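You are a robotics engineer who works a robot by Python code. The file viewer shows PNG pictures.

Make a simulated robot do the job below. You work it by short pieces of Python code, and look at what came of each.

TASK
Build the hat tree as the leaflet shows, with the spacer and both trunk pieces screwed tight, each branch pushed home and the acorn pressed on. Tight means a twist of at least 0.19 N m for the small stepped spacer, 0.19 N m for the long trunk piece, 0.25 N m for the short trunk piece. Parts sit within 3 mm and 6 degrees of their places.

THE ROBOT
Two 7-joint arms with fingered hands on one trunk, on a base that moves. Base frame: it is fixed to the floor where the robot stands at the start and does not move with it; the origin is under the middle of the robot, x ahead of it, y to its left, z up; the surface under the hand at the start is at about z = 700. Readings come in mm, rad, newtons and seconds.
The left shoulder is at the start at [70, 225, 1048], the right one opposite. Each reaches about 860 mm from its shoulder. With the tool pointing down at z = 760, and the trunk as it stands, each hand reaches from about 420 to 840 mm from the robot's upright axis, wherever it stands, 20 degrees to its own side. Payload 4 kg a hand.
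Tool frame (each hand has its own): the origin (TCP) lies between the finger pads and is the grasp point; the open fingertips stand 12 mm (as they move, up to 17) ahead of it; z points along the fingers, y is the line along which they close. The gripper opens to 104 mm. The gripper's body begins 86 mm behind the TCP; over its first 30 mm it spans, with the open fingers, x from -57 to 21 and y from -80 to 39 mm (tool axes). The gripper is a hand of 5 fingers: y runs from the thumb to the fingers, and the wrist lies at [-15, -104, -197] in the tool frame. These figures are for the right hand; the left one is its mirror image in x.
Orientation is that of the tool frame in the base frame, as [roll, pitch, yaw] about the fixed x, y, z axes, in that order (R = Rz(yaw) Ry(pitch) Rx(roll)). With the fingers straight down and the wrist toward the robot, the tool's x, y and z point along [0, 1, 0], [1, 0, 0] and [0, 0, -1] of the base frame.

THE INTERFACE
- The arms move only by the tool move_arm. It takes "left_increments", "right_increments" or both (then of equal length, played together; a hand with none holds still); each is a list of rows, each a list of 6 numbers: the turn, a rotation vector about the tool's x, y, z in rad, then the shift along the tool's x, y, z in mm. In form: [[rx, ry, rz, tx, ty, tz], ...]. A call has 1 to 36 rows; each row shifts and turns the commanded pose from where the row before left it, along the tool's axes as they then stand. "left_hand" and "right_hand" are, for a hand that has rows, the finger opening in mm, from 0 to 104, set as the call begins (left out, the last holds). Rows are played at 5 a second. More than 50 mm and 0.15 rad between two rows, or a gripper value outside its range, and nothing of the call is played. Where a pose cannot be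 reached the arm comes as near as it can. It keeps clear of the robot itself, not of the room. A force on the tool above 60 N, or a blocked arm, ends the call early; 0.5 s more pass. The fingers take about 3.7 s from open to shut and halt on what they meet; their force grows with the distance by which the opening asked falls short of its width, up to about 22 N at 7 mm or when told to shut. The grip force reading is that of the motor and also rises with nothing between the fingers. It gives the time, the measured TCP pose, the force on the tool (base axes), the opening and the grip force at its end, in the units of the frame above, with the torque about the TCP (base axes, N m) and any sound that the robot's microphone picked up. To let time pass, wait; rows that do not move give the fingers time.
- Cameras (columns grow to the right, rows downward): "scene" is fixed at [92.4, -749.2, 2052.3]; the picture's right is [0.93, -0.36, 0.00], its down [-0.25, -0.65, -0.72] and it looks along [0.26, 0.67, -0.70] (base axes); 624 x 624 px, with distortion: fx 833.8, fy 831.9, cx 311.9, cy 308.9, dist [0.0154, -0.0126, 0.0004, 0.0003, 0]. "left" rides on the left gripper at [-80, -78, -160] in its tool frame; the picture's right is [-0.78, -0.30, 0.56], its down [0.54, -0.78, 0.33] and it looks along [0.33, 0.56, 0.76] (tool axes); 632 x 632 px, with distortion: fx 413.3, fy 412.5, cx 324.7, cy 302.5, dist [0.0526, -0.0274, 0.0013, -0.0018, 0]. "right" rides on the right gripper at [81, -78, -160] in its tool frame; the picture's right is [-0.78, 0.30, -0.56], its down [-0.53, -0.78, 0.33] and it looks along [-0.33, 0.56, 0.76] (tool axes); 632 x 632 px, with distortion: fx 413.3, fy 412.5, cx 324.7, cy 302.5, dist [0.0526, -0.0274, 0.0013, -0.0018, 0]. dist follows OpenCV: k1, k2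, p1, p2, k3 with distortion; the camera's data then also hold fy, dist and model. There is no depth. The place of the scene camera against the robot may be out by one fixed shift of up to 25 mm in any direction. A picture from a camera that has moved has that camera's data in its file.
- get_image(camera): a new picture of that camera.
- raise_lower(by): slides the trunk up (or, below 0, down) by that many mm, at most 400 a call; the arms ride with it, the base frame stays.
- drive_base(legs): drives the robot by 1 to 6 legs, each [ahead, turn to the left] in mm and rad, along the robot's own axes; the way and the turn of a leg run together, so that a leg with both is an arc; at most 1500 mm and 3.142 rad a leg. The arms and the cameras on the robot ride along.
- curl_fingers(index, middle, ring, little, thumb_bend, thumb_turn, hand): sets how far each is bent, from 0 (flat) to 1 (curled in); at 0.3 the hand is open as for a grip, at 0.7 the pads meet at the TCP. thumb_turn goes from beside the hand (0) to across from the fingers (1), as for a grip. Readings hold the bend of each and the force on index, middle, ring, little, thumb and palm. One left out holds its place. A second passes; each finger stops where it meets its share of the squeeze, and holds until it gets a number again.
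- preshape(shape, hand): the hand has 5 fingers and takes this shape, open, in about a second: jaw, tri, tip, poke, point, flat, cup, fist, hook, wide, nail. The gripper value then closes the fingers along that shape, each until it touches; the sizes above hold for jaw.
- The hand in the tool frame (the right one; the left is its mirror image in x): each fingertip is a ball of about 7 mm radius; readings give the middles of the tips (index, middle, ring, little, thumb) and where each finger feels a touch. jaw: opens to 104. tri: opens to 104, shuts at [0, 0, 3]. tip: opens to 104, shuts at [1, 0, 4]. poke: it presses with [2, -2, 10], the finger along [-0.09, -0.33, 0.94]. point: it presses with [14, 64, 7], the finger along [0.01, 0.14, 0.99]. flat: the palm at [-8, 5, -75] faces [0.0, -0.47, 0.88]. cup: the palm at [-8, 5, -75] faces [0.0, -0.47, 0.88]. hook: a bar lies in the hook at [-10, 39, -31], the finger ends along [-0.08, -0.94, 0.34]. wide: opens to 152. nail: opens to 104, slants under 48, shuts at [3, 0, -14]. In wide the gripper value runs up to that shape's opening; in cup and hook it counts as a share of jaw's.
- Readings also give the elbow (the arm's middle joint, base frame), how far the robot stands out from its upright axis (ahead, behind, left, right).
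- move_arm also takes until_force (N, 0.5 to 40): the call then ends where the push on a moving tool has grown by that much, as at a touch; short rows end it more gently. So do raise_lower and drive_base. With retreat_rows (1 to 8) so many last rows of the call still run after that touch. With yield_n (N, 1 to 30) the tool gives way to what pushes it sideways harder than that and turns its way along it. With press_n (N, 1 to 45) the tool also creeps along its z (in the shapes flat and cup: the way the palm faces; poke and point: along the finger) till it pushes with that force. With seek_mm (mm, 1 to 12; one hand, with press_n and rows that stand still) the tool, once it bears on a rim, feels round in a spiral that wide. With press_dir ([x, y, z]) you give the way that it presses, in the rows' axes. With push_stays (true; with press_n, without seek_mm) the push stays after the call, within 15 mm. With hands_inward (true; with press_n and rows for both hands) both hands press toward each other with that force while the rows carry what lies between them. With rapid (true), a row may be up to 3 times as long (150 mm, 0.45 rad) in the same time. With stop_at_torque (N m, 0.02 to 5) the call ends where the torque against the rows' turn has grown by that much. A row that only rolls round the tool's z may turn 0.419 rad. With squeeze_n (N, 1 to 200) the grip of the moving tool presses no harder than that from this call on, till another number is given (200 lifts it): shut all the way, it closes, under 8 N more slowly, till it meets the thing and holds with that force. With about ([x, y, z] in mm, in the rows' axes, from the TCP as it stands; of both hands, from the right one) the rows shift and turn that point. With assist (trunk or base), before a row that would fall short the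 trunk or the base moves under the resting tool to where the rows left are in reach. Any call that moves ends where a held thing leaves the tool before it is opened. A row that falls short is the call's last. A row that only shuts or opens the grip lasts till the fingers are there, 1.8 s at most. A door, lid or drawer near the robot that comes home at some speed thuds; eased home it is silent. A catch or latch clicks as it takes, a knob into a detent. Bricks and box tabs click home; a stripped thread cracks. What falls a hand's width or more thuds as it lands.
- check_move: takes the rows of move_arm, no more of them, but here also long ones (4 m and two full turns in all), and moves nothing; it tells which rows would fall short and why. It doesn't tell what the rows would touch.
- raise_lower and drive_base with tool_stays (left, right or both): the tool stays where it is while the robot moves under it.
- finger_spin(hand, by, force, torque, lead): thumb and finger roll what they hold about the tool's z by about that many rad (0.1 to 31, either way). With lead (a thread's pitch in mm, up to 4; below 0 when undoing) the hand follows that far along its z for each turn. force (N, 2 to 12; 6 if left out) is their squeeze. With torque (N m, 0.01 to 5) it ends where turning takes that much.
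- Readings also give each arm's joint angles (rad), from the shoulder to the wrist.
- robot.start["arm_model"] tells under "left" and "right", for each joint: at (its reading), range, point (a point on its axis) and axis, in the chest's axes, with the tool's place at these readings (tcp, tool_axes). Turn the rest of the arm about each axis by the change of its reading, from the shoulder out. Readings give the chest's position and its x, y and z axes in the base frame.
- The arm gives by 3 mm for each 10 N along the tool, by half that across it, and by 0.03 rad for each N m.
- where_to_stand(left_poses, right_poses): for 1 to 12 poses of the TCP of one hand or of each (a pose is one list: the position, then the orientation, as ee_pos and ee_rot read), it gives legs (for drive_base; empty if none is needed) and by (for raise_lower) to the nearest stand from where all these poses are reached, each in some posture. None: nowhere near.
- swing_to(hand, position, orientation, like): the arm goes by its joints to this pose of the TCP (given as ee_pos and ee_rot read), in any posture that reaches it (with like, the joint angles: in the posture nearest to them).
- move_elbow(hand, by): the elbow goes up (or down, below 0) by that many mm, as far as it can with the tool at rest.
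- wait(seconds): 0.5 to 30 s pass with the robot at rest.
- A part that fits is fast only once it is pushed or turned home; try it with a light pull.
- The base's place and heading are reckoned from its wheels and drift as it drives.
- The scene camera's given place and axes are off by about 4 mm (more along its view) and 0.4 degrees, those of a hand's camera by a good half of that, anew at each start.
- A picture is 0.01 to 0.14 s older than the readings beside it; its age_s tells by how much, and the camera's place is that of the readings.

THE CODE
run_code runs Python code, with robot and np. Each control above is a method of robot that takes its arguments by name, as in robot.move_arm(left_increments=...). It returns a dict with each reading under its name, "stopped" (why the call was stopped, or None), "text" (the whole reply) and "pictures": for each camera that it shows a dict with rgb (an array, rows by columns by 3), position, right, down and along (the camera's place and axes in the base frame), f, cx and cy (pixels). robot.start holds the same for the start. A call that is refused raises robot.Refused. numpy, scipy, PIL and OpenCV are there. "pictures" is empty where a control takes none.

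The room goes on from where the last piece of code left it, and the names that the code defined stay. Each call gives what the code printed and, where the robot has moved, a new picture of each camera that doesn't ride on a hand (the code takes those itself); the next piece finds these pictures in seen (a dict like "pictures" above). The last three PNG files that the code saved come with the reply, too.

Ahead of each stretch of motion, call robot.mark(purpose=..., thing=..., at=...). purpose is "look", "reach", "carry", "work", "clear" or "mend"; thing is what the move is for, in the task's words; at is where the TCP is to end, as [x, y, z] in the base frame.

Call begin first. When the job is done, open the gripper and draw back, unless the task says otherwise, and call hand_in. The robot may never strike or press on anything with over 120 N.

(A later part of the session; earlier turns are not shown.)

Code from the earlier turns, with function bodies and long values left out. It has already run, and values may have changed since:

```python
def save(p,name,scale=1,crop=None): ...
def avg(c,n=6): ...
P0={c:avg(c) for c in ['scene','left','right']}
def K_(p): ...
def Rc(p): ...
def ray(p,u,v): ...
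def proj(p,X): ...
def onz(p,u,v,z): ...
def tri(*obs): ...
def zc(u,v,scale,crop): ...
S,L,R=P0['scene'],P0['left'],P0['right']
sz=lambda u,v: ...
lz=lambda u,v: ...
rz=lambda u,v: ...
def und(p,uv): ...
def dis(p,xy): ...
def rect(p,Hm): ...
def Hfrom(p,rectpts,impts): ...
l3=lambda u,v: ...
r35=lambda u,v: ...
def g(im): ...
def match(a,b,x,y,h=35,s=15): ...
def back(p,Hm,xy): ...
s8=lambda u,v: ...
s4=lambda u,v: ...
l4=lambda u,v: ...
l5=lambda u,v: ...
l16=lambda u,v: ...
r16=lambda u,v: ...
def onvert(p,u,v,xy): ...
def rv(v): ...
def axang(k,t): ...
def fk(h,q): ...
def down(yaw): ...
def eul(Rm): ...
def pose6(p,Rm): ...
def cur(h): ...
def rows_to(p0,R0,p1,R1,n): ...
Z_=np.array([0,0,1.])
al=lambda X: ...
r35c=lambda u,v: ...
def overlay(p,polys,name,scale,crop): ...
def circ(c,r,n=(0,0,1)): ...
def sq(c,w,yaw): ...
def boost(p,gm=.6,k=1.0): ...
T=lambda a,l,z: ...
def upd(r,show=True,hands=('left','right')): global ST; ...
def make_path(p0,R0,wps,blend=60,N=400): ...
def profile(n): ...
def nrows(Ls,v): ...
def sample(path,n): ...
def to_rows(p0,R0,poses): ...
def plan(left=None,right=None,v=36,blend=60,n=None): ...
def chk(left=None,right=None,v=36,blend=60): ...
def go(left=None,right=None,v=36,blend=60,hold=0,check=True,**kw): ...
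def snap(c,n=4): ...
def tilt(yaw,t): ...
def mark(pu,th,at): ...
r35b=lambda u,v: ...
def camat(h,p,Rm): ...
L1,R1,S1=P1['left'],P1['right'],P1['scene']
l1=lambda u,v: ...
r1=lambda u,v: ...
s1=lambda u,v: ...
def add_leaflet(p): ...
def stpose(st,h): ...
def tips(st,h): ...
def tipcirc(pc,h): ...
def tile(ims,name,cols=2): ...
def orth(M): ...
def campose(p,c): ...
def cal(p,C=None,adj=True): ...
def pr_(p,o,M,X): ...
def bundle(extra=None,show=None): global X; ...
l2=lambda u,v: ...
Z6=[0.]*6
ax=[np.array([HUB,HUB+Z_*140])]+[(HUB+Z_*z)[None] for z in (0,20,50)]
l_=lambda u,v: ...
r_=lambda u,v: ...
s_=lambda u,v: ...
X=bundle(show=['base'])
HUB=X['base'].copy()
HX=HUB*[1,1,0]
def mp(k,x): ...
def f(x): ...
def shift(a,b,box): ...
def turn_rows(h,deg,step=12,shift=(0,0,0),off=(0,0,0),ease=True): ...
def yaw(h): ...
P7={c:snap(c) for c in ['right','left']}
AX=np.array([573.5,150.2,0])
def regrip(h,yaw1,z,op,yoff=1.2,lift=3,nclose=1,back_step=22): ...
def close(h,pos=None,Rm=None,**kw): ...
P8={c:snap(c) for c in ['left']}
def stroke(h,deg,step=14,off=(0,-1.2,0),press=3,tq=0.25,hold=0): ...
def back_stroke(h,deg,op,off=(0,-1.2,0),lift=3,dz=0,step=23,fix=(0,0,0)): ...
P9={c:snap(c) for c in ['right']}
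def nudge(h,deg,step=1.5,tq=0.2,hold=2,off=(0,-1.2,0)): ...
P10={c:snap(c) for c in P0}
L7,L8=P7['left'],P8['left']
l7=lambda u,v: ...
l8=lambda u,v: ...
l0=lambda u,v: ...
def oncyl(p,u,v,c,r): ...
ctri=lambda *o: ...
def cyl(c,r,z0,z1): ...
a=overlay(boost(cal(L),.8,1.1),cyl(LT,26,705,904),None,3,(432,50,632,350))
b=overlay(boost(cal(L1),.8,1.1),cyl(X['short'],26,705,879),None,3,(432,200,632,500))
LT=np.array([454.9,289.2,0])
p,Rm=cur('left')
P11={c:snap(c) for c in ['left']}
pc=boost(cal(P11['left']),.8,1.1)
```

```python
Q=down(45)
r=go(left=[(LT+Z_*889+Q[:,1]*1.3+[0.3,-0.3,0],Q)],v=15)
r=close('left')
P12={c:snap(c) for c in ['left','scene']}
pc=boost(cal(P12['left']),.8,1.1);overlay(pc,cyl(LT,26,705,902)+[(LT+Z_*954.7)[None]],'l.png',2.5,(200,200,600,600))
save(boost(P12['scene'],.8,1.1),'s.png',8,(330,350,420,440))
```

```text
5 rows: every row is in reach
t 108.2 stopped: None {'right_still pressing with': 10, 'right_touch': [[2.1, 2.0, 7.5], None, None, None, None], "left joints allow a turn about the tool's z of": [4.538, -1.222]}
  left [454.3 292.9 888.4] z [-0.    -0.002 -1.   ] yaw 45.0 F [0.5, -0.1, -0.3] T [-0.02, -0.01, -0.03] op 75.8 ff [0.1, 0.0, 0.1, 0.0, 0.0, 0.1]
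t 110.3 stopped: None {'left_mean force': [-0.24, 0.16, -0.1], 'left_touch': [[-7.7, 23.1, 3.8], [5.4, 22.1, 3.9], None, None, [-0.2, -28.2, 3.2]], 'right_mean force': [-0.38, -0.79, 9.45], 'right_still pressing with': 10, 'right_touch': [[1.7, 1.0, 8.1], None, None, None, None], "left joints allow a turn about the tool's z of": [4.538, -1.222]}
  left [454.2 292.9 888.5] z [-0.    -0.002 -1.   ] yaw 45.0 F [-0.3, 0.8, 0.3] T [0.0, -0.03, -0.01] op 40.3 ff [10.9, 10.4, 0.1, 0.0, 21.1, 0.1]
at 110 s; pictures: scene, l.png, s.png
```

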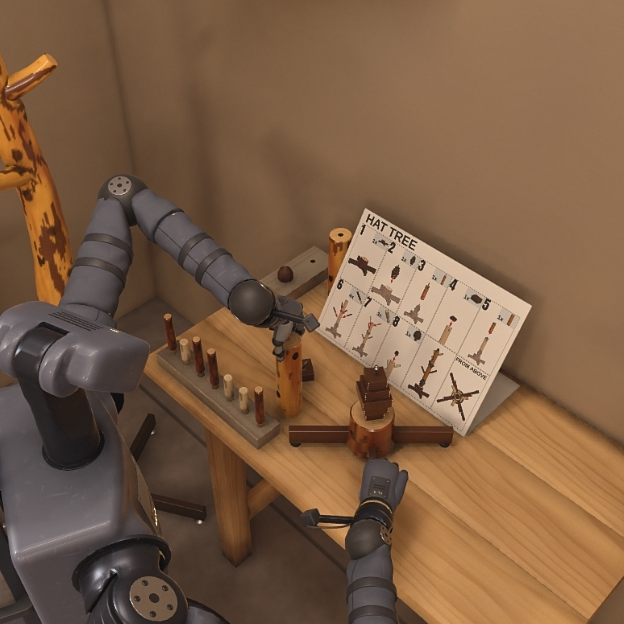

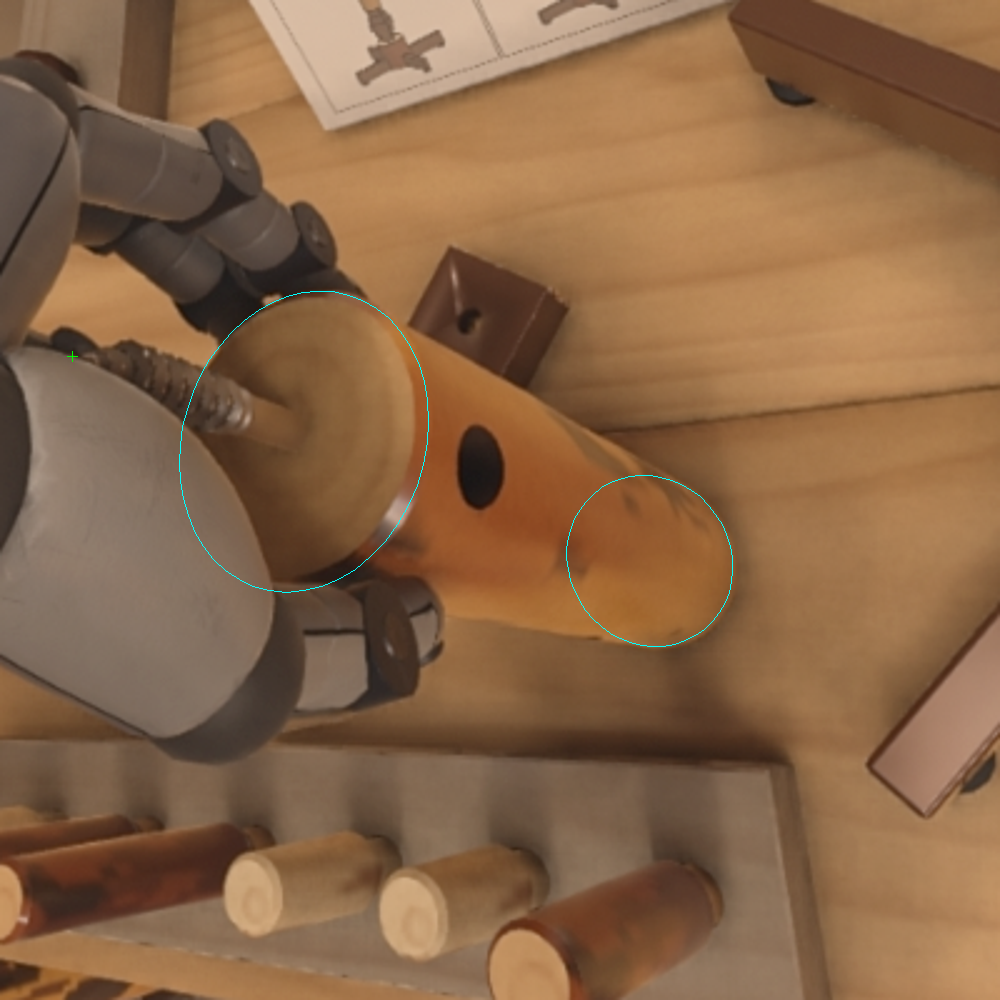

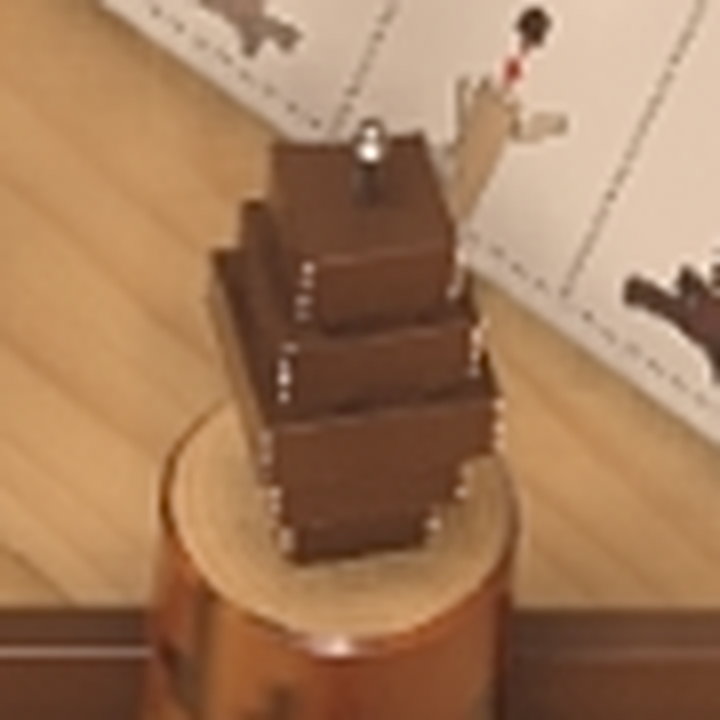

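```python
mark('carry','long trunk piece',AX+Z_*1102)
r=upd(robot.raise_lower(by=200,tool_stays='right'))
P13={c:snap(c) for c in ['left']}
def inhand(pw,st0,h='left'):
    p0,R0=stpose(st0,h);p,Rm=cur(h);return (np.atleast_2d(pw)-p0)@R0@Rm.T+p
pc=boost(cal(P13['left']),.8,1.1);overlay(pc,[inhand(x,P12['left']['st']) for x in cyl(LT,26,705,902)+[(LT+Z_*954.7)[None]]],'l.png',2.5,(200,200,600,600))
```

```text
t 113.8 stopped: None {'left_touch': [[-7.8, 23.8, 3.7], [6.3, 21.7, 3.1], None, None, [0.6, -27.7, 3.4]], 'right_still pressing with': 10, 'right_touch': [[1.9, 0.8, 6.7], None, None, None, None]}
  left [ 455.   291.8 1087.9] z [-0.    -0.002 -1.   ] yaw 45.0 F [-0.3, 0.1, -1.8] T [0.0, 0.0, 0.02] op 39.5 ff [10.1, 9.8, 0.1, 0.0, 20.5, 0.0]
  right [528.6  32.1 751.1] z [ 0.293  0.431 -0.853] yaw 54.9 F [-1.3, -1.3, 12.2] T [0.01, -0.03, -0.01] op 0.2 ff [11.4, 0.0, 0.0, 0.1, 0.0, 0.0]
at 114 s; pictures: scene, l.png
```

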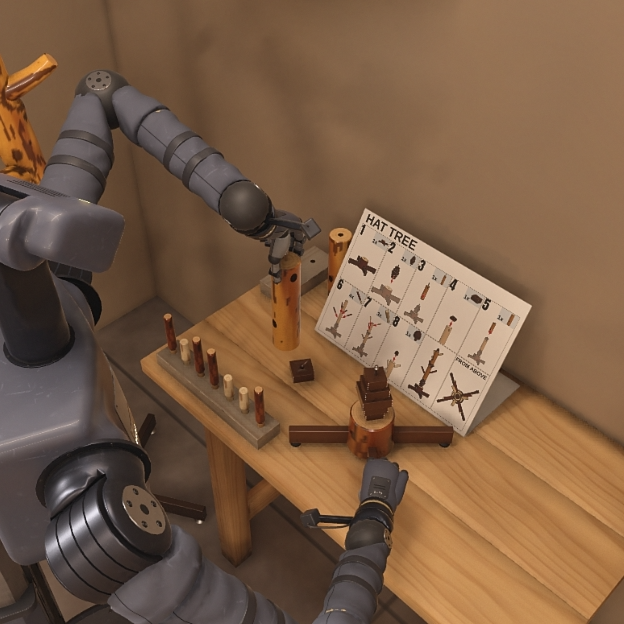

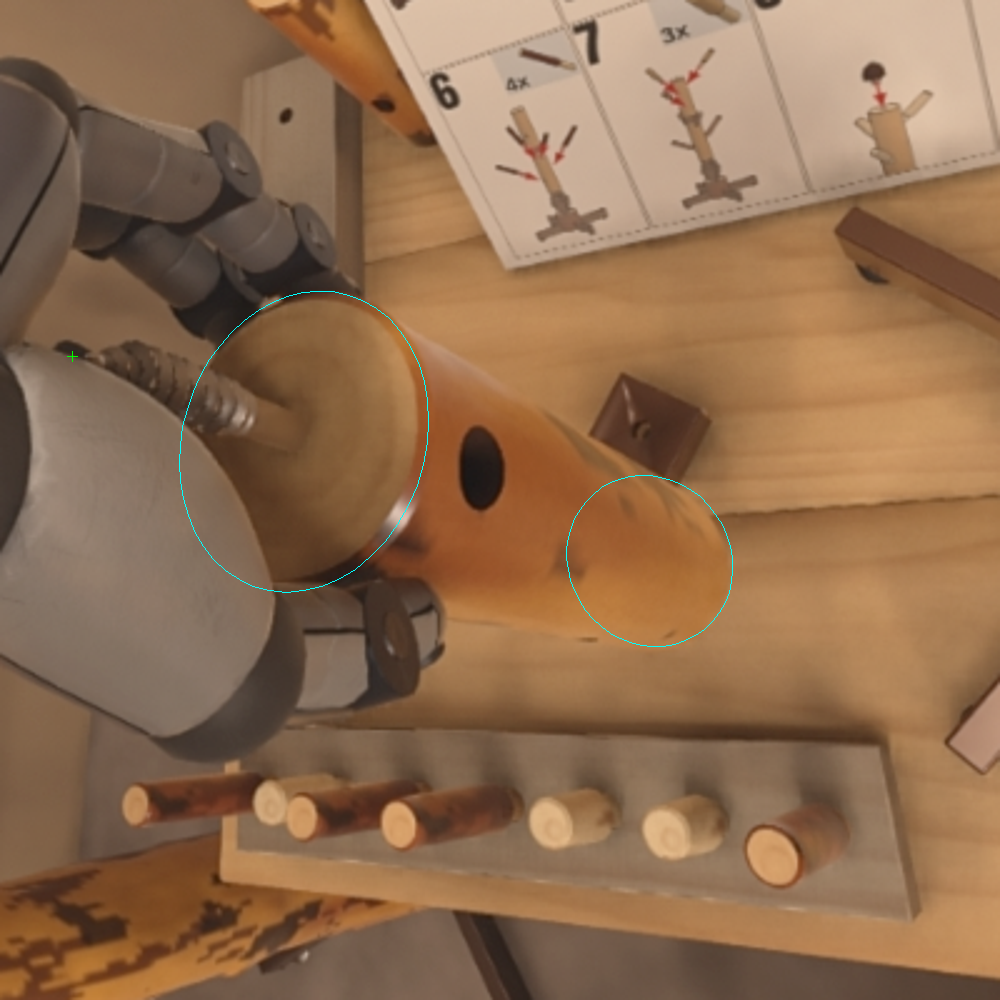

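```python
print(oncyl(P12['left'],*zc(481,467,2.5,(200,200)),LT,26),oncyl(P11['left'],*zc(477,426,2.5,(232,232)),LT,26))
print(shift(P12['left'],P13['left'],(415,393,478,440)),shift(P12['left'],P13['left'],(375,362,412,412)))
p0,R0=stpose(P12['left']['st'],'left');OFFL=R0.T@(LT+Z_*p0[2]-p0);print(OFFL)
Q=down(-1.5);p,Rm=cur('left')
r=go(left=[(p+Z_*52+(AX-p*[1,1,0])*.3,down(30)),(AX+Z_*1130-Q@OFFL,Q)],v=26,blend=50)
P14={c:snap(c) for c in P0}
mod=[inhand(x,P12['left']['st']) for x in cyl(LT,26,705,902)]
a=overlay(boost(cal(P14['left']),.8,1.1),mod+[sq(AX+Z_*859.4,55.2,-11),circ(AX+Z_*795.2,40)],None,5,(370,340,550,520))
b=overlay(boost(cal(P14['scene']),.8,1.1),mod+[sq(HX+Z_*859.4,55.2,-11)],None,6,(320,270,440,420));tile([a,b],'l.png')
overlay(boost(cal(P14['right']),.7,1.1),ax+mod,'r.png',3,(330,0,630,220))
```

```text
(-77.5, 882.1) (-73.8, 879.3)
(array([-1.931,  2.489], dtype=float32), 0.747) (array([0.503, 0.091], dtype=float32), 0.946)
[-3.112 -2.121  0.006]
13 rows: every row is in reach
t 116.9 stopped: None {'left_touch': [[-7.5, 22.5, 4.0], [5.9, 22.0, 4.3], None, None, [0.1, -28.4, 3.4]], 'right_still pressing with': 10, 'right_touch': [[2.5, 0.9, 8.1], None, None, None, None], "left joints allow a turn about the tool's z of": [2.793, -2.618]}
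  left [ 575.7  153.3 1131. ] z [-0.005 -0.001 -1.   ] yaw -1.5 F [0.2, -0.1, -2.4] T [0.0, -0.02, 0.02] op 38.8 ff [12.2, 11.8, 0.0, 0.0, 21.2, 0.0]
at 117 s; pictures: scene, l.png, r.png
```

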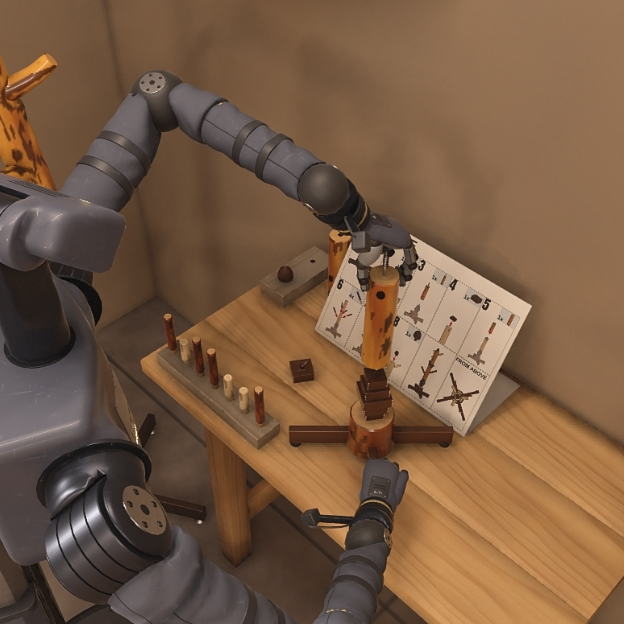

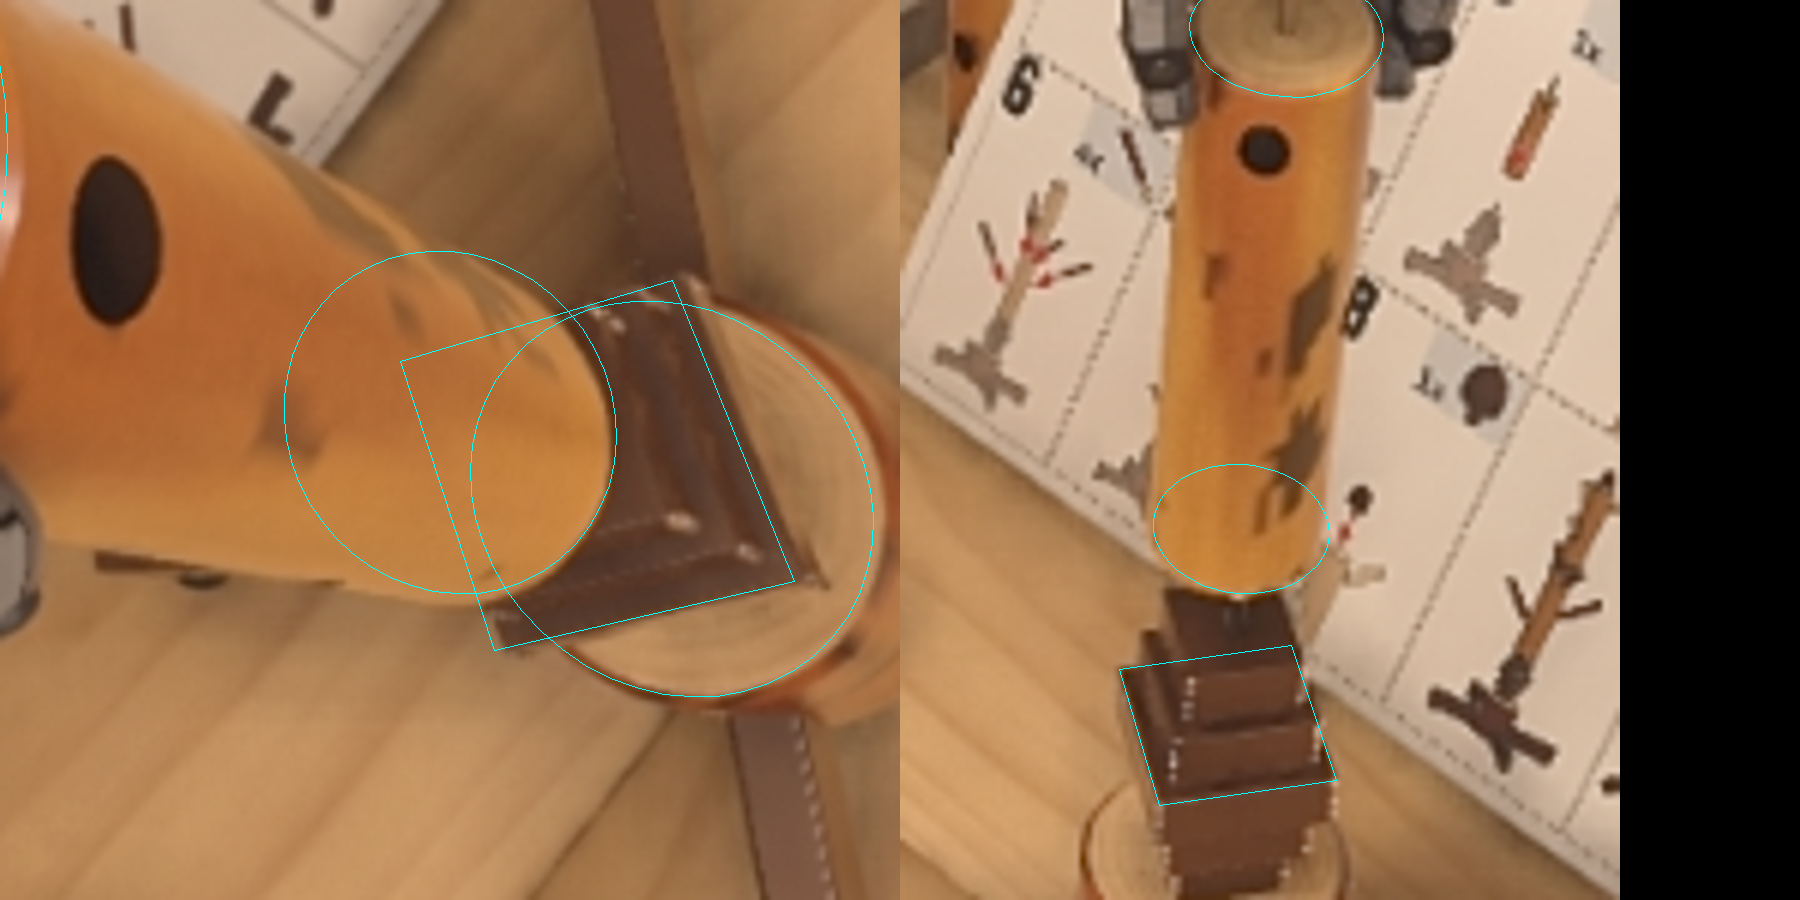

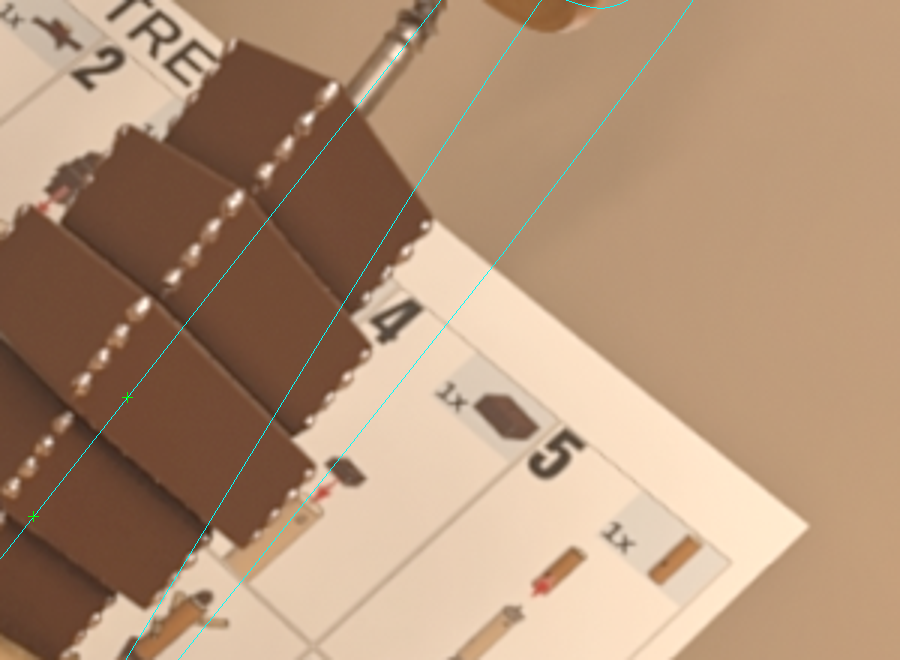

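```python
p,Rm=cur('left');Q=down(-0.5)
t=p*[1,1,0]+[-0.3,-3.6,0]
r=go(left=[(t+Z_*1122,Q),(t+Z_*1096,Q)],v=3.5,blend=3,until_force=3.5)
P15={c:snap(c) for c in P0}
a=overlay(boost(cal(P15['left']),.8,1.1),[],None,2.5,(200,200,600,600))
b=overlay(boost(cal(P15['right']),.7,1.1),ax,None,4,(380,0,580,200));tile([a,b],'l.png')
```

```text
14 rows: every row is in reach
t 119.4 stopped: stopped in row 10 (left hand): the force on the tool changed by as much as was asked; the commanded pose now lies on the row's line, as far along as the tool got {'left_touch': [[-6.7, 22.2, 4.3], [8.2, 21.5, 3.1], None, None, [1.4, -29.1, 2.7]], 'right_still pressing with': 10, 'right_touch': [[1.7, 0.5, 6.3], None, None, None, None], "left joints allow a turn about the tool's z of": [3.316, -2.443], 'stopped in row 10 (left hand)': "the force on the tool changed by as much as was asked; the commanded pose now lies on the row's line, as far along as the tool got"}
  left [ 577.2  151.6 1109.7] z [-0.001  0.003 -1.   ] yaw -0.3 F [-1.7, 2.7, -1.8] T [-0.01, -0.01, -0.04] op 38.6 ff [11.7, 10.3, 0.0, 0.1, 22.2, 0.0]
at 119 s; pictures: scene, l.png
```

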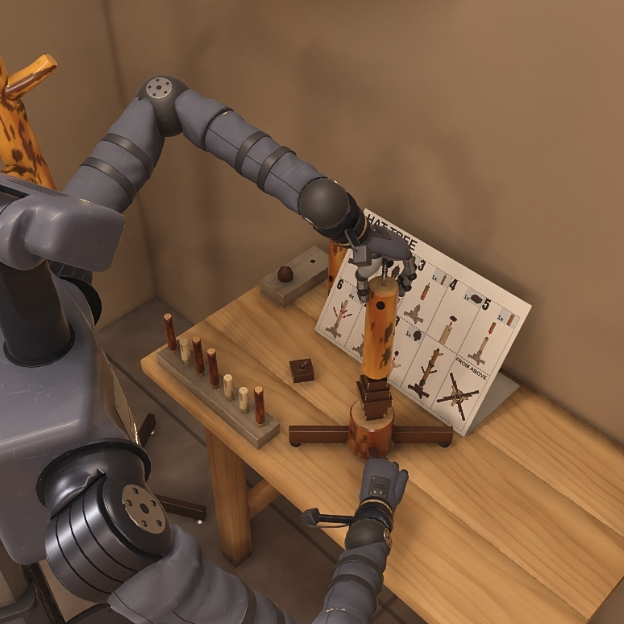

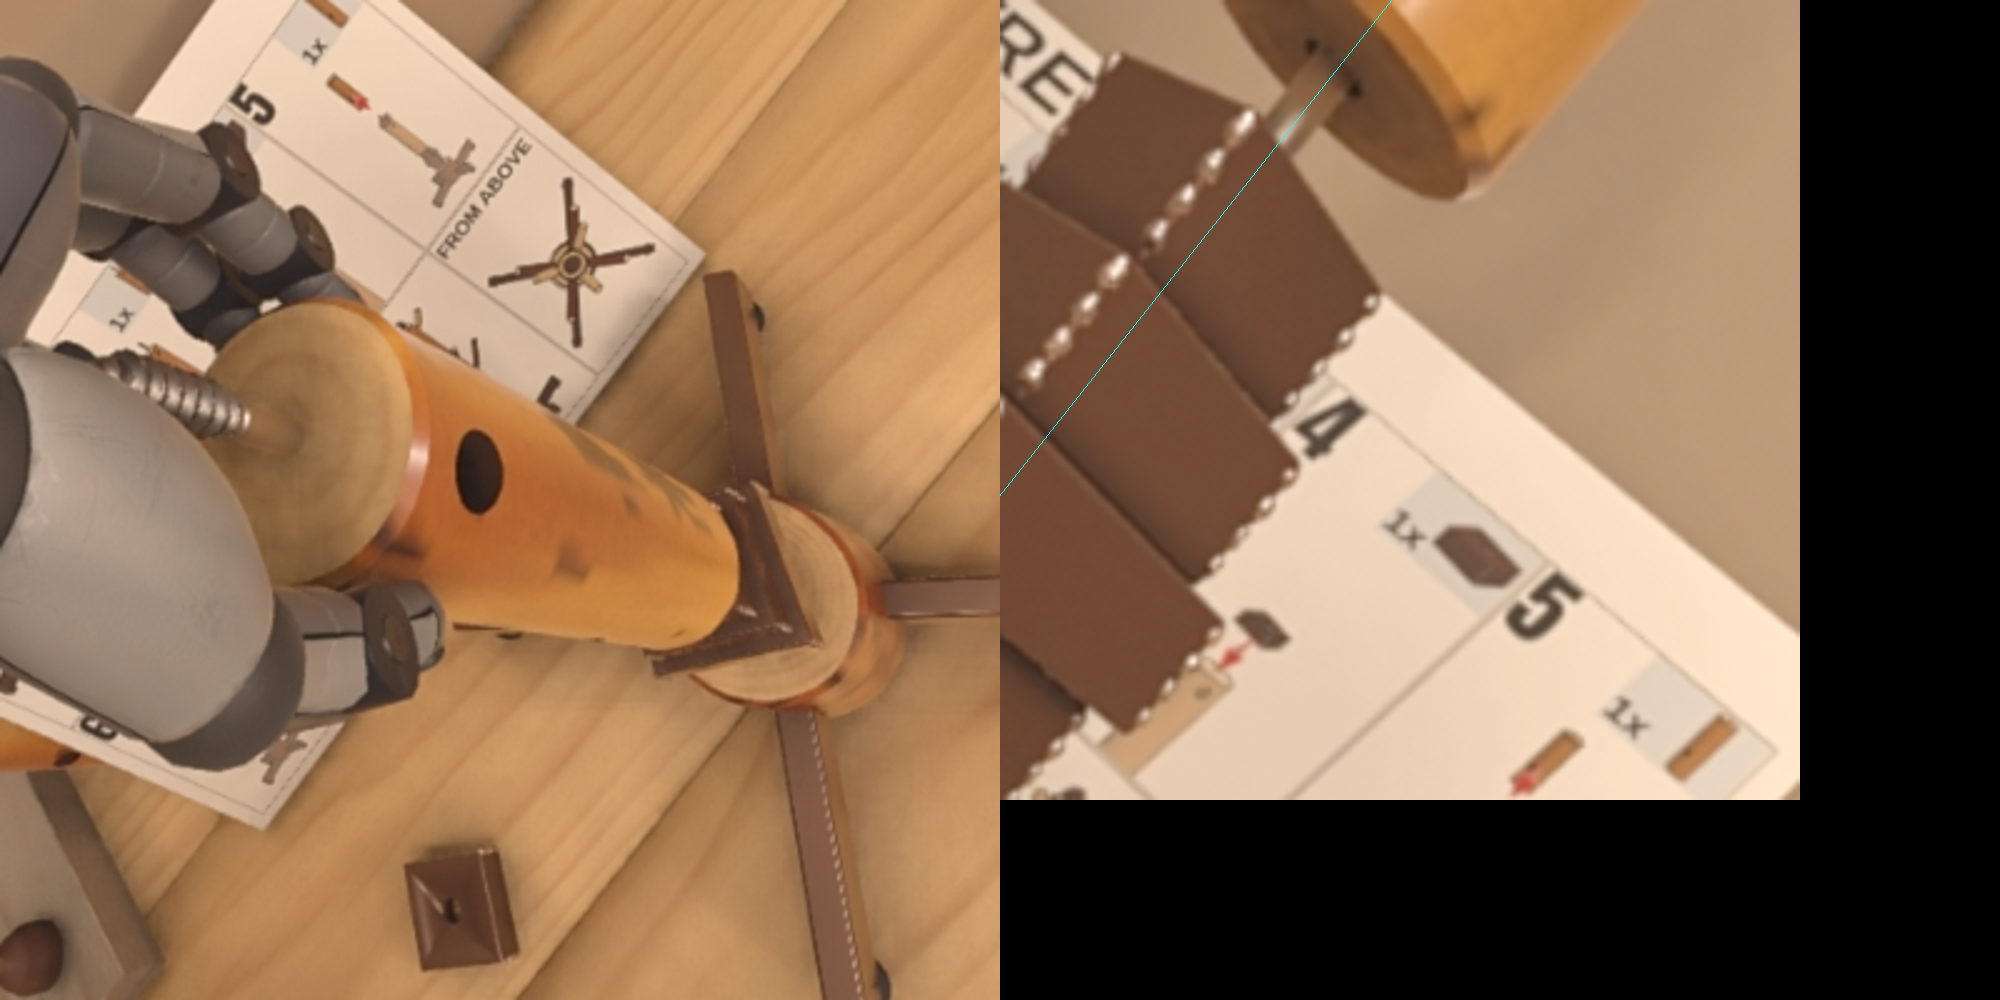

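```python
pc=cal(P15['right']);print(onvert(pc,*zc(333,67,4,(380,0)),HUB),onvert(pc,*zc(250,172,4,(380,0)),HUB))
mark('work','long trunk piece',AX+Z_*1095)
r=upd(robot.move_arm(left_increments=[[0,0,0,0.9,-0.6,1.]]+[Z6]*3,press_n=4),hands=['left'])
Y0=yaw('left');print(Y0)
r=stroke('left',80,10,off=(0,-2.6,0),press=4,hold=2)
P16={c:snap(c) for c in ['right']}
b=overlay(boost(cal(P16['right']),.7,1.1),ax,'r.png',4,(380,0,580,200))
```

```text
[572.595 149.529 918.287] [572.583 149.541 903.098]
t 120.3 stopped: None {'left_mean force': [0.06, 2.73, 2.44], 'left_touch': [[-6.8, 22.2, 4.7], [8.5, 21.0, 3.8], None, None, [0.9, -27.6, 2.6]], 'right_mean force': [-1.14, -1.51, 10.62], 'right_still pressing with': 10, 'right_touch': [[2.7, 1.1, 8.5], None, None, None, None], "left joints allow a turn about the tool's z of": [3.316, -2.443]}
  left [ 577.   151.7 1109.4] z [ 0.001  0.002 -1.   ] yaw -0.4 F [0.4, 2.3, 1.9] T [0.01, 0.0, -0.02] op 38.7 ff [12.4, 10.7, 0.0, 0.0, 22.3, 0.0]
-0.3894687546007383
t 123.1 stopped: None {'left_mean force': [2.38, 0.84, 0.81], 'left_touch': [[-7.5, 21.3, 4.4], [8.5, 21.4, 3.9], None, None, [0.7, -28.1, 2.9]], 'right_mean force': [-1.41, -1.53, 10.19], 'right_still pressing with': 10, 'right_touch': [[1.2, 0.7, 7.1], None, None, None, None], "left joints allow a turn about the tool's z of": [1.92, -3.84]}
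  left [ 574.2  146.5 1107.7] z [ 0.002 -0.001 -1.   ] yaw -80.4 F [2.2, 1.0, 2.4] T [0.1, 0.0, 0.03] op 38.6 ff [11.4, 11.3, 0.0, 0.0, 22.6, 0.1]
at 123 s; pictures: scene, r.png
```

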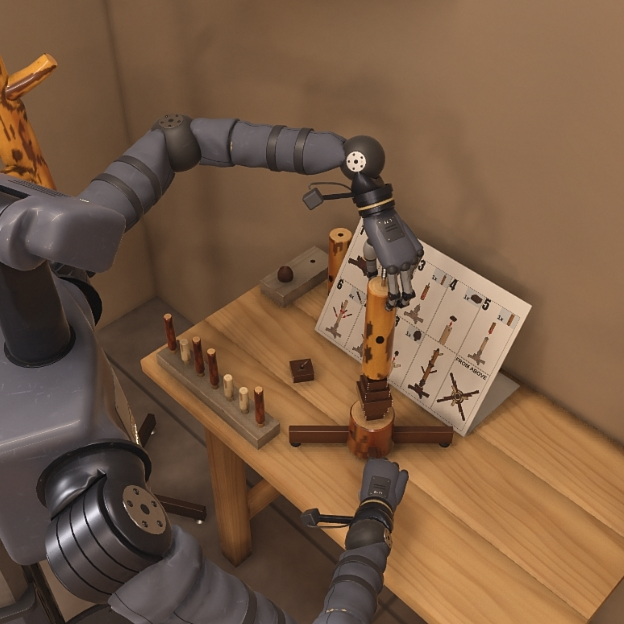

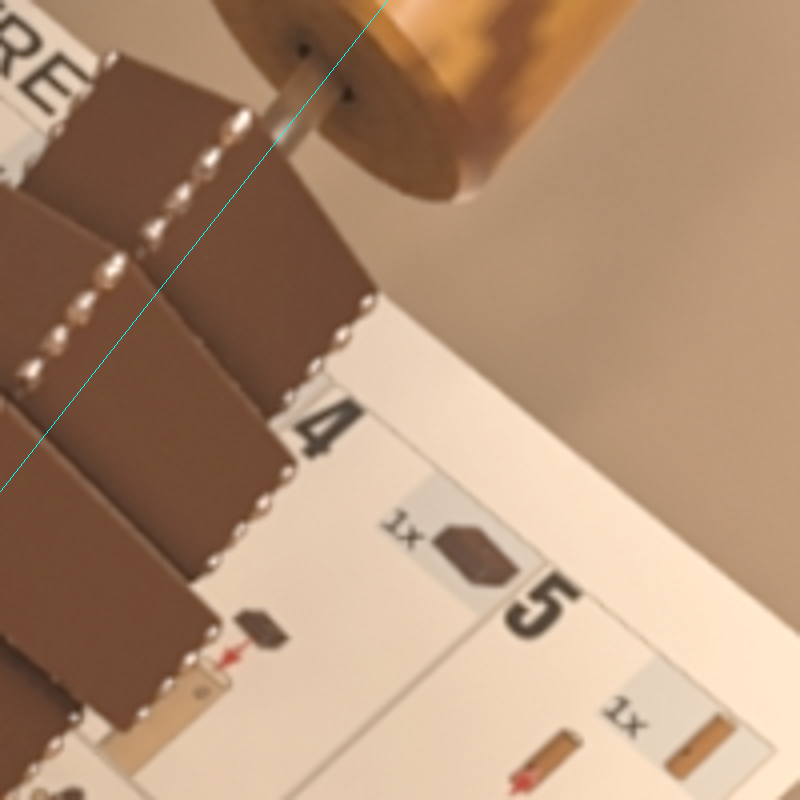

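```python
OF=(0,-2.6,0)
r=stroke('left',80,12,off=OF,press=3)
assert not r['stopped']
back_stroke('left',270,62,off=OF,lift=0,dz=-1.0);r=close('left')
P17={c:snap(c) for c in ['right','left']}
a=overlay(boost(cal(P17['left']),.8,1.1),[],None,2,(200,200,600,600))
b=overlay(boost(cal(P17['right']),.7,1.1),ax,None,4,(380,0,580,200));tile([a,b],'l.png')
```

```text
t 125.6 stopped: None {'left_touch': [[-6.2, 21.7, 4.4], [7.1, 20.6, 3.9], None, None, [0.1, -29.1, 2.5]], 'right_still pressing with': 10, 'right_touch': [[1.4, 1.2, 8.7], None, None, None, None], "left joints allow a turn about the tool's z of": [0.698, -5.236]}
  left [ 570.2  148.  1107. ] z [ 0.001  0.001 -1.   ] yaw -160.8 F [0.0, -4.4, -0.8] T [-0.01, 0.01, 0.01] op 38.6 ff [12.3, 12.0, 0.0, 0.0, 21.6, 0.0]
t 130.8 stopped: None {'right_still pressing with': 10, 'right_touch': [[1.8, 0.5, 8.3], None, None, None, None], "left joints allow a turn about the tool's z of": [5.411, -0.524]}
  left [ 571.3  153.2 1108.1] z [ 0.003  0.    -1.   ] yaw 109.7 F [-0.1, 0.0, -0.1] T [-0.02, 0.02, 0.01] op 61.7 ff [0.0, 0.1, 0.0, 0.0, 0.0, 0.0]
t 132.5 stopped: None {'left_mean force': [-0.13, 0.16, -0.02], 'left_touch': [[-8.0, 20.3, 4.3], [7.2, 20.9, 3.5], None, None, [-1.0, -29.0, 2.9]], 'right_mean force': [-0.94, -0.97, 10.23], 'right_still pressing with': 10, 'right_touch': [[1.9, 2.0, 8.1], None, None, None, None], "left joints allow a turn about the tool's z of": [5.411, -0.524]}
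  left [ 570.9  154.  1107.2] z [ 0.004  0.001 -1.   ] yaw 109.6 F [-0.4, 0.0, 0.4] T [-0.07, -0.03, 0.04] op 39.8 ff [11.4, 11.0, 0.1, 0.1, 21.8, 0.0]
at 133 s; pictures: scene, l.png
```

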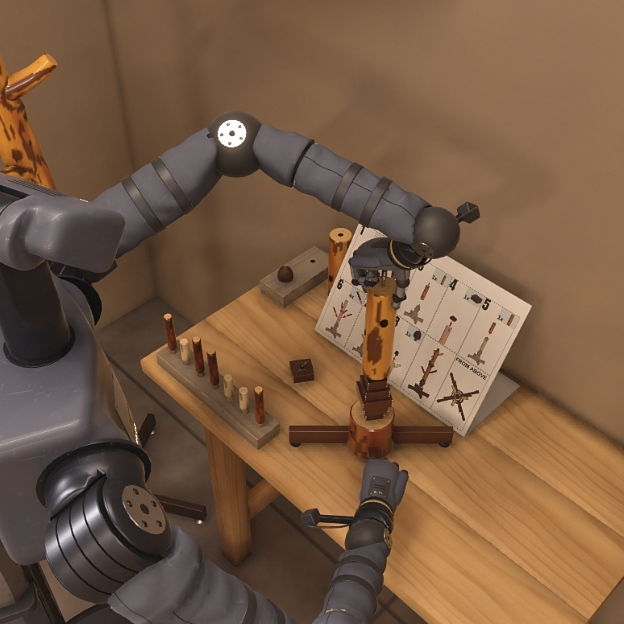

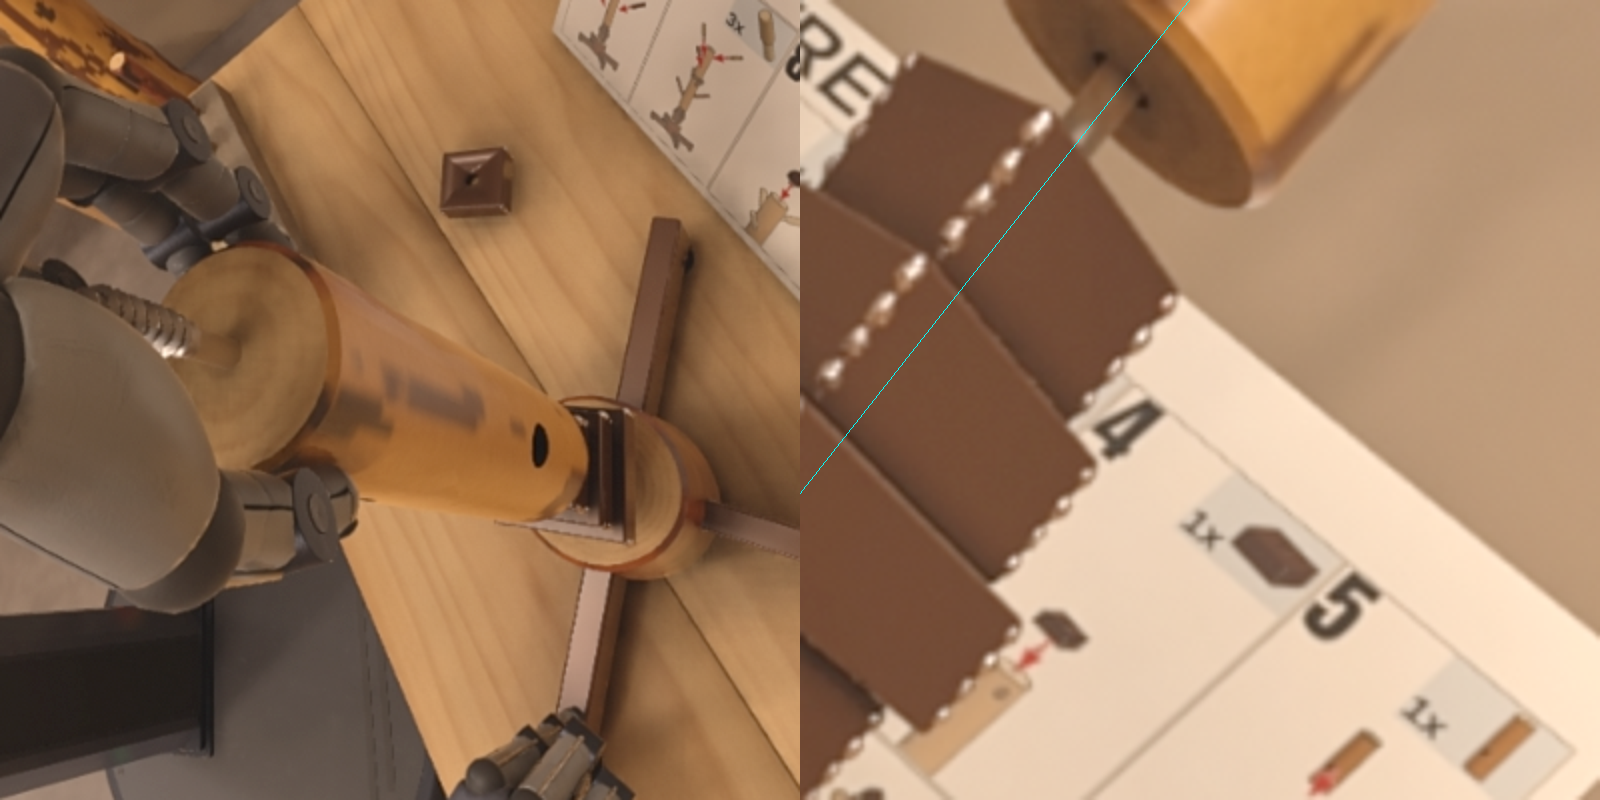

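```python
OF=(0,-3.0,0)
r=stroke('left',270,off=OF);assert not r['stopped']
back_stroke('left',270,62,off=OF,lift=0,dz=-1.5);close('left')
r=stroke('left',270,off=OF)
P18={c:snap(c) for c in ['right']}
b=overlay(boost(cal(P18['right']),.7,1.1),ax,'r.png',4,(380,0,580,200))
```

```text
t 137.5 stopped: None {'left_touch': [[-7.8, 22.0, -1.9], [8.7, 21.2, 3.9], None, None, [-1.0, -28.2, 3.3]], 'right_still pressing with': 10, 'right_touch': [[1.7, 0.9, 7.8], None, None, None, None], "left joints allow a turn about the tool's z of": [0.698, -5.236]}
  left [ 570.   150.  1102.5] z [ 0.005 -0.008 -1.   ] yaw -160.4 F [3.3, 0.8, 4.5] T [-0.04, -0.25, 0.04] op 37.4 ff [10.9, 15.5, 0.0, 0.0, 22.5, 0.0]
t 143.4 stopped: None {'right_still pressing with': 10, 'right_touch': [[2.3, 1.3, 8.4], None, None, None, None], "left joints allow a turn about the tool's z of": [5.411, -0.524]}
  left [ 572.2  153.8 1104.9] z [ 0.002  0.006 -1.   ] yaw 109.6 F [-0.3, -0.2, -0.3] T [-0.03, -0.01, 0.01] op 61.8 ff [0.1, 0.0, 0.0, 0.0, 0.1, 0.0]
t 145.1 stopped: None {'left_mean force': [0.45, -0.09, 0.03], 'left_touch': [[-6.8, 20.4, 3.8], [9.3, 20.4, 3.2], None, None, [1.5, -29.7, 3.0]], 'right_mean force': [-0.81, -1.1, 10.01], 'right_still pressing with': 10, 'right_touch': [[2.2, 0.5, 7.5], None, None, None, None], "left joints allow a turn about the tool's z of": [5.411, -0.524]}
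  left [ 572.3  153.5 1104.5] z [ 0.002  0.002 -1.   ] yaw 109.2 F [1.7, -0.1, 1.1] T [-0.01, -0.01, -0.01] op 40.1 ff [10.4, 11.4, 0.0, 0.0, 21.8, 0.0]
t 150.1 stopped: None {'left_touch': [[-7.2, 20.1, 4.2], [6.4, 21.2, 3.5], None, None, [1.8, -29.8, 3.4]], 'right_still pressing with': 10, 'right_touch': [[2.0, 1.1, 7.5], None, None, None, None], "left joints allow a turn about the tool's z of": [0.698, -5.236]}
  left [ 568.7  150.  1100.5] z [ 0.003  0.002 -1.   ] yaw -160.5 F [-1.9, -0.5, 3.1] T [-0.05, 0.08, 0.05] op 37.9 ff [12.5, 13.7, 0.1, 0.1, 22.7, 0.1]
at 150 s; pictures: scene, r.png
```

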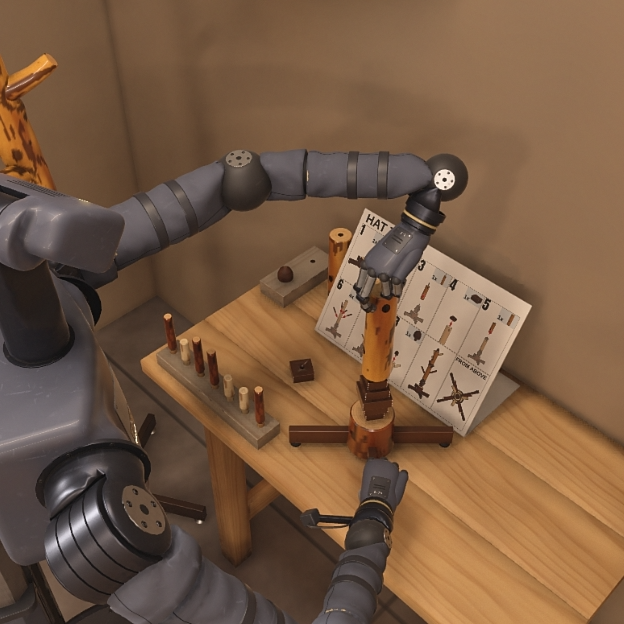

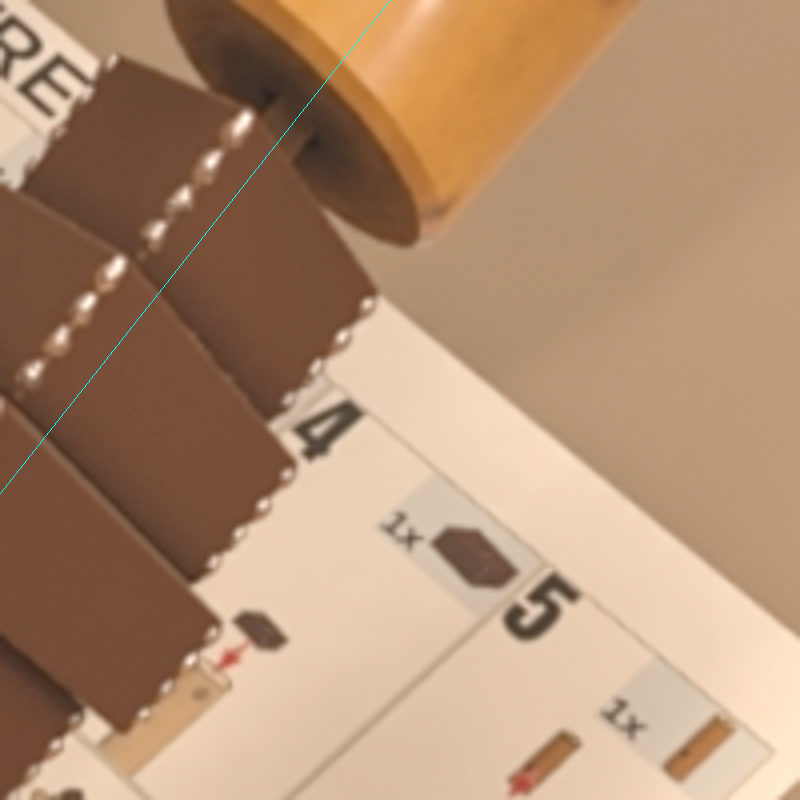

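```python
for dz in (-2.5,-2.5):
    back_stroke('left',270,62,off=OF,lift=0,dz=dz);close('left')
    r=stroke('left',270,off=OF)
    if r['stopped']: break
P19={c:snap(c) for c in ['right']}
b=overlay(boost(cal(P19['right']),.7,1.1),[circ(HX+Z_*905.5,24)],'r.png',4,(380,0,580,200))
```

```text
t 155.2 stopped: None {'right_still pressing with': 10, 'right_touch': [[2.7, 0.7, 7.3], None, None, None, None], "left joints allow a turn about the tool's z of": [5.411, -0.524]}
  left [ 570.3  154.  1102. ] z [ 0.004  0.002 -1.   ] yaw 109.7 F [0.7, -0.3, -0.1] T [0.02, 0.0, 0.02] op 61.8 ff [0.0, 0.0, 0.0, 0.0, 0.1, 0.0]
t 157.1 stopped: None {'left_mean force': [-0.21, 0.23, 0.19], 'left_touch': [[-8.4, 19.5, 3.7], [8.1, 18.6, 3.9], None, None, [0.2, -31.2, 2.6]], 'right_mean force': [-0.45, -0.85, 10.11], 'right_still pressing with': 10, 'right_touch': [[2.1, 0.8, 7.0], None, None, None, None], "left joints allow a turn about the tool's z of": [5.411, -0.524]}
  left [ 570.2  153.8 1101.8] z [ 0.005  0.002 -1.   ] yaw 109.5 F [-0.7, 0.3, -0.8] T [0.04, -0.02, -0.05] op 38.2 ff [12.1, 9.1, 0.0, 0.0, 21.9, 0.0]
t 162.1 stopped: None {'left_touch': [[-8.9, 19.7, 3.8], [7.2, 19.3, 3.9], None, None, [0.7, -30.1, 3.5]], 'right_still pressing with': 10, 'right_touch': [[2.1, 0.9, 8.6], None, None, None, None], "left joints allow a turn about the tool's z of": [0.698, -5.236]}
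  left [ 568.1  148.  1099.3] z [ 0.006  0.002 -1.   ] yaw -160.5 F [2.2, -5.8, 3.3] T [0.0, 0.06, 0.0] op 37.4 ff [12.3, 11.8, 0.1, 0.1, 23.5, 0.1]
t 168.2 stopped: None {'right_still pressing with': 10, 'right_touch': [[1.2, 1.6, 7.3], None, None, None, None], "left joints allow a turn about the tool's z of": [5.411, -0.524]}
  left [ 568.8  153.6 1099.1] z [ 0.002  0.006 -1.   ] yaw 109.6 F [-0.8, -0.1, 0.1] T [-0.02, -0.01, 0.03] op 62.9 ff [0.0, 0.0, 0.0, 0.0, 0.0, 0.0]
t 170.1 stopped: None {'left_mean force': [-0.17, 0.01, -0.12], 'left_touch': [[-7.9, 21.4, 4.7], [6.1, 18.7, 4.6], None, None, [0.2, -29.9, 2.5]], 'right_mean force': [-1.02, -0.98, 10.0], 'right_still pressing with': 10, 'right_touch': [[2.0, 1.6, 7.9], None, None, None, None], "left joints allow a turn about the tool's z of": [5.411, -0.524]}
  left [ 568.4  153.4 1098.6] z [ 0.003  0.004 -1.   ] yaw 109.6 F [-0.8, 0.6, -1.0] T [-0.01, 0.0, 0.0] op 38.7 ff [11.5, 10.7, 0.0, 0.0, 22.3, 0.1]
t 175.2 stopped: None {'left_touch': [[-6.8, 19.9, 4.2], [6.9, 19.6, 3.9], None, None, [-0.4, -31.0, 3.2]], 'right_still pressing with': 10, 'right_touch': [[1.8, 1.3, 8.3], None, None, None, None], "left joints allow a turn about the tool's z of": [0.698, -5.236]}
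  left [ 568.   147.  1096.5] z [ 0.004 -0.006 -1.   ] yaw -160.6 F [3.1, -3.7, 2.3] T [0.0, -0.03, -0.02] op 37.8 ff [11.7, 11.8, 0.0, 0.0, 23.0, 0.1]
at 175 s; pictures: scene, r.png
```

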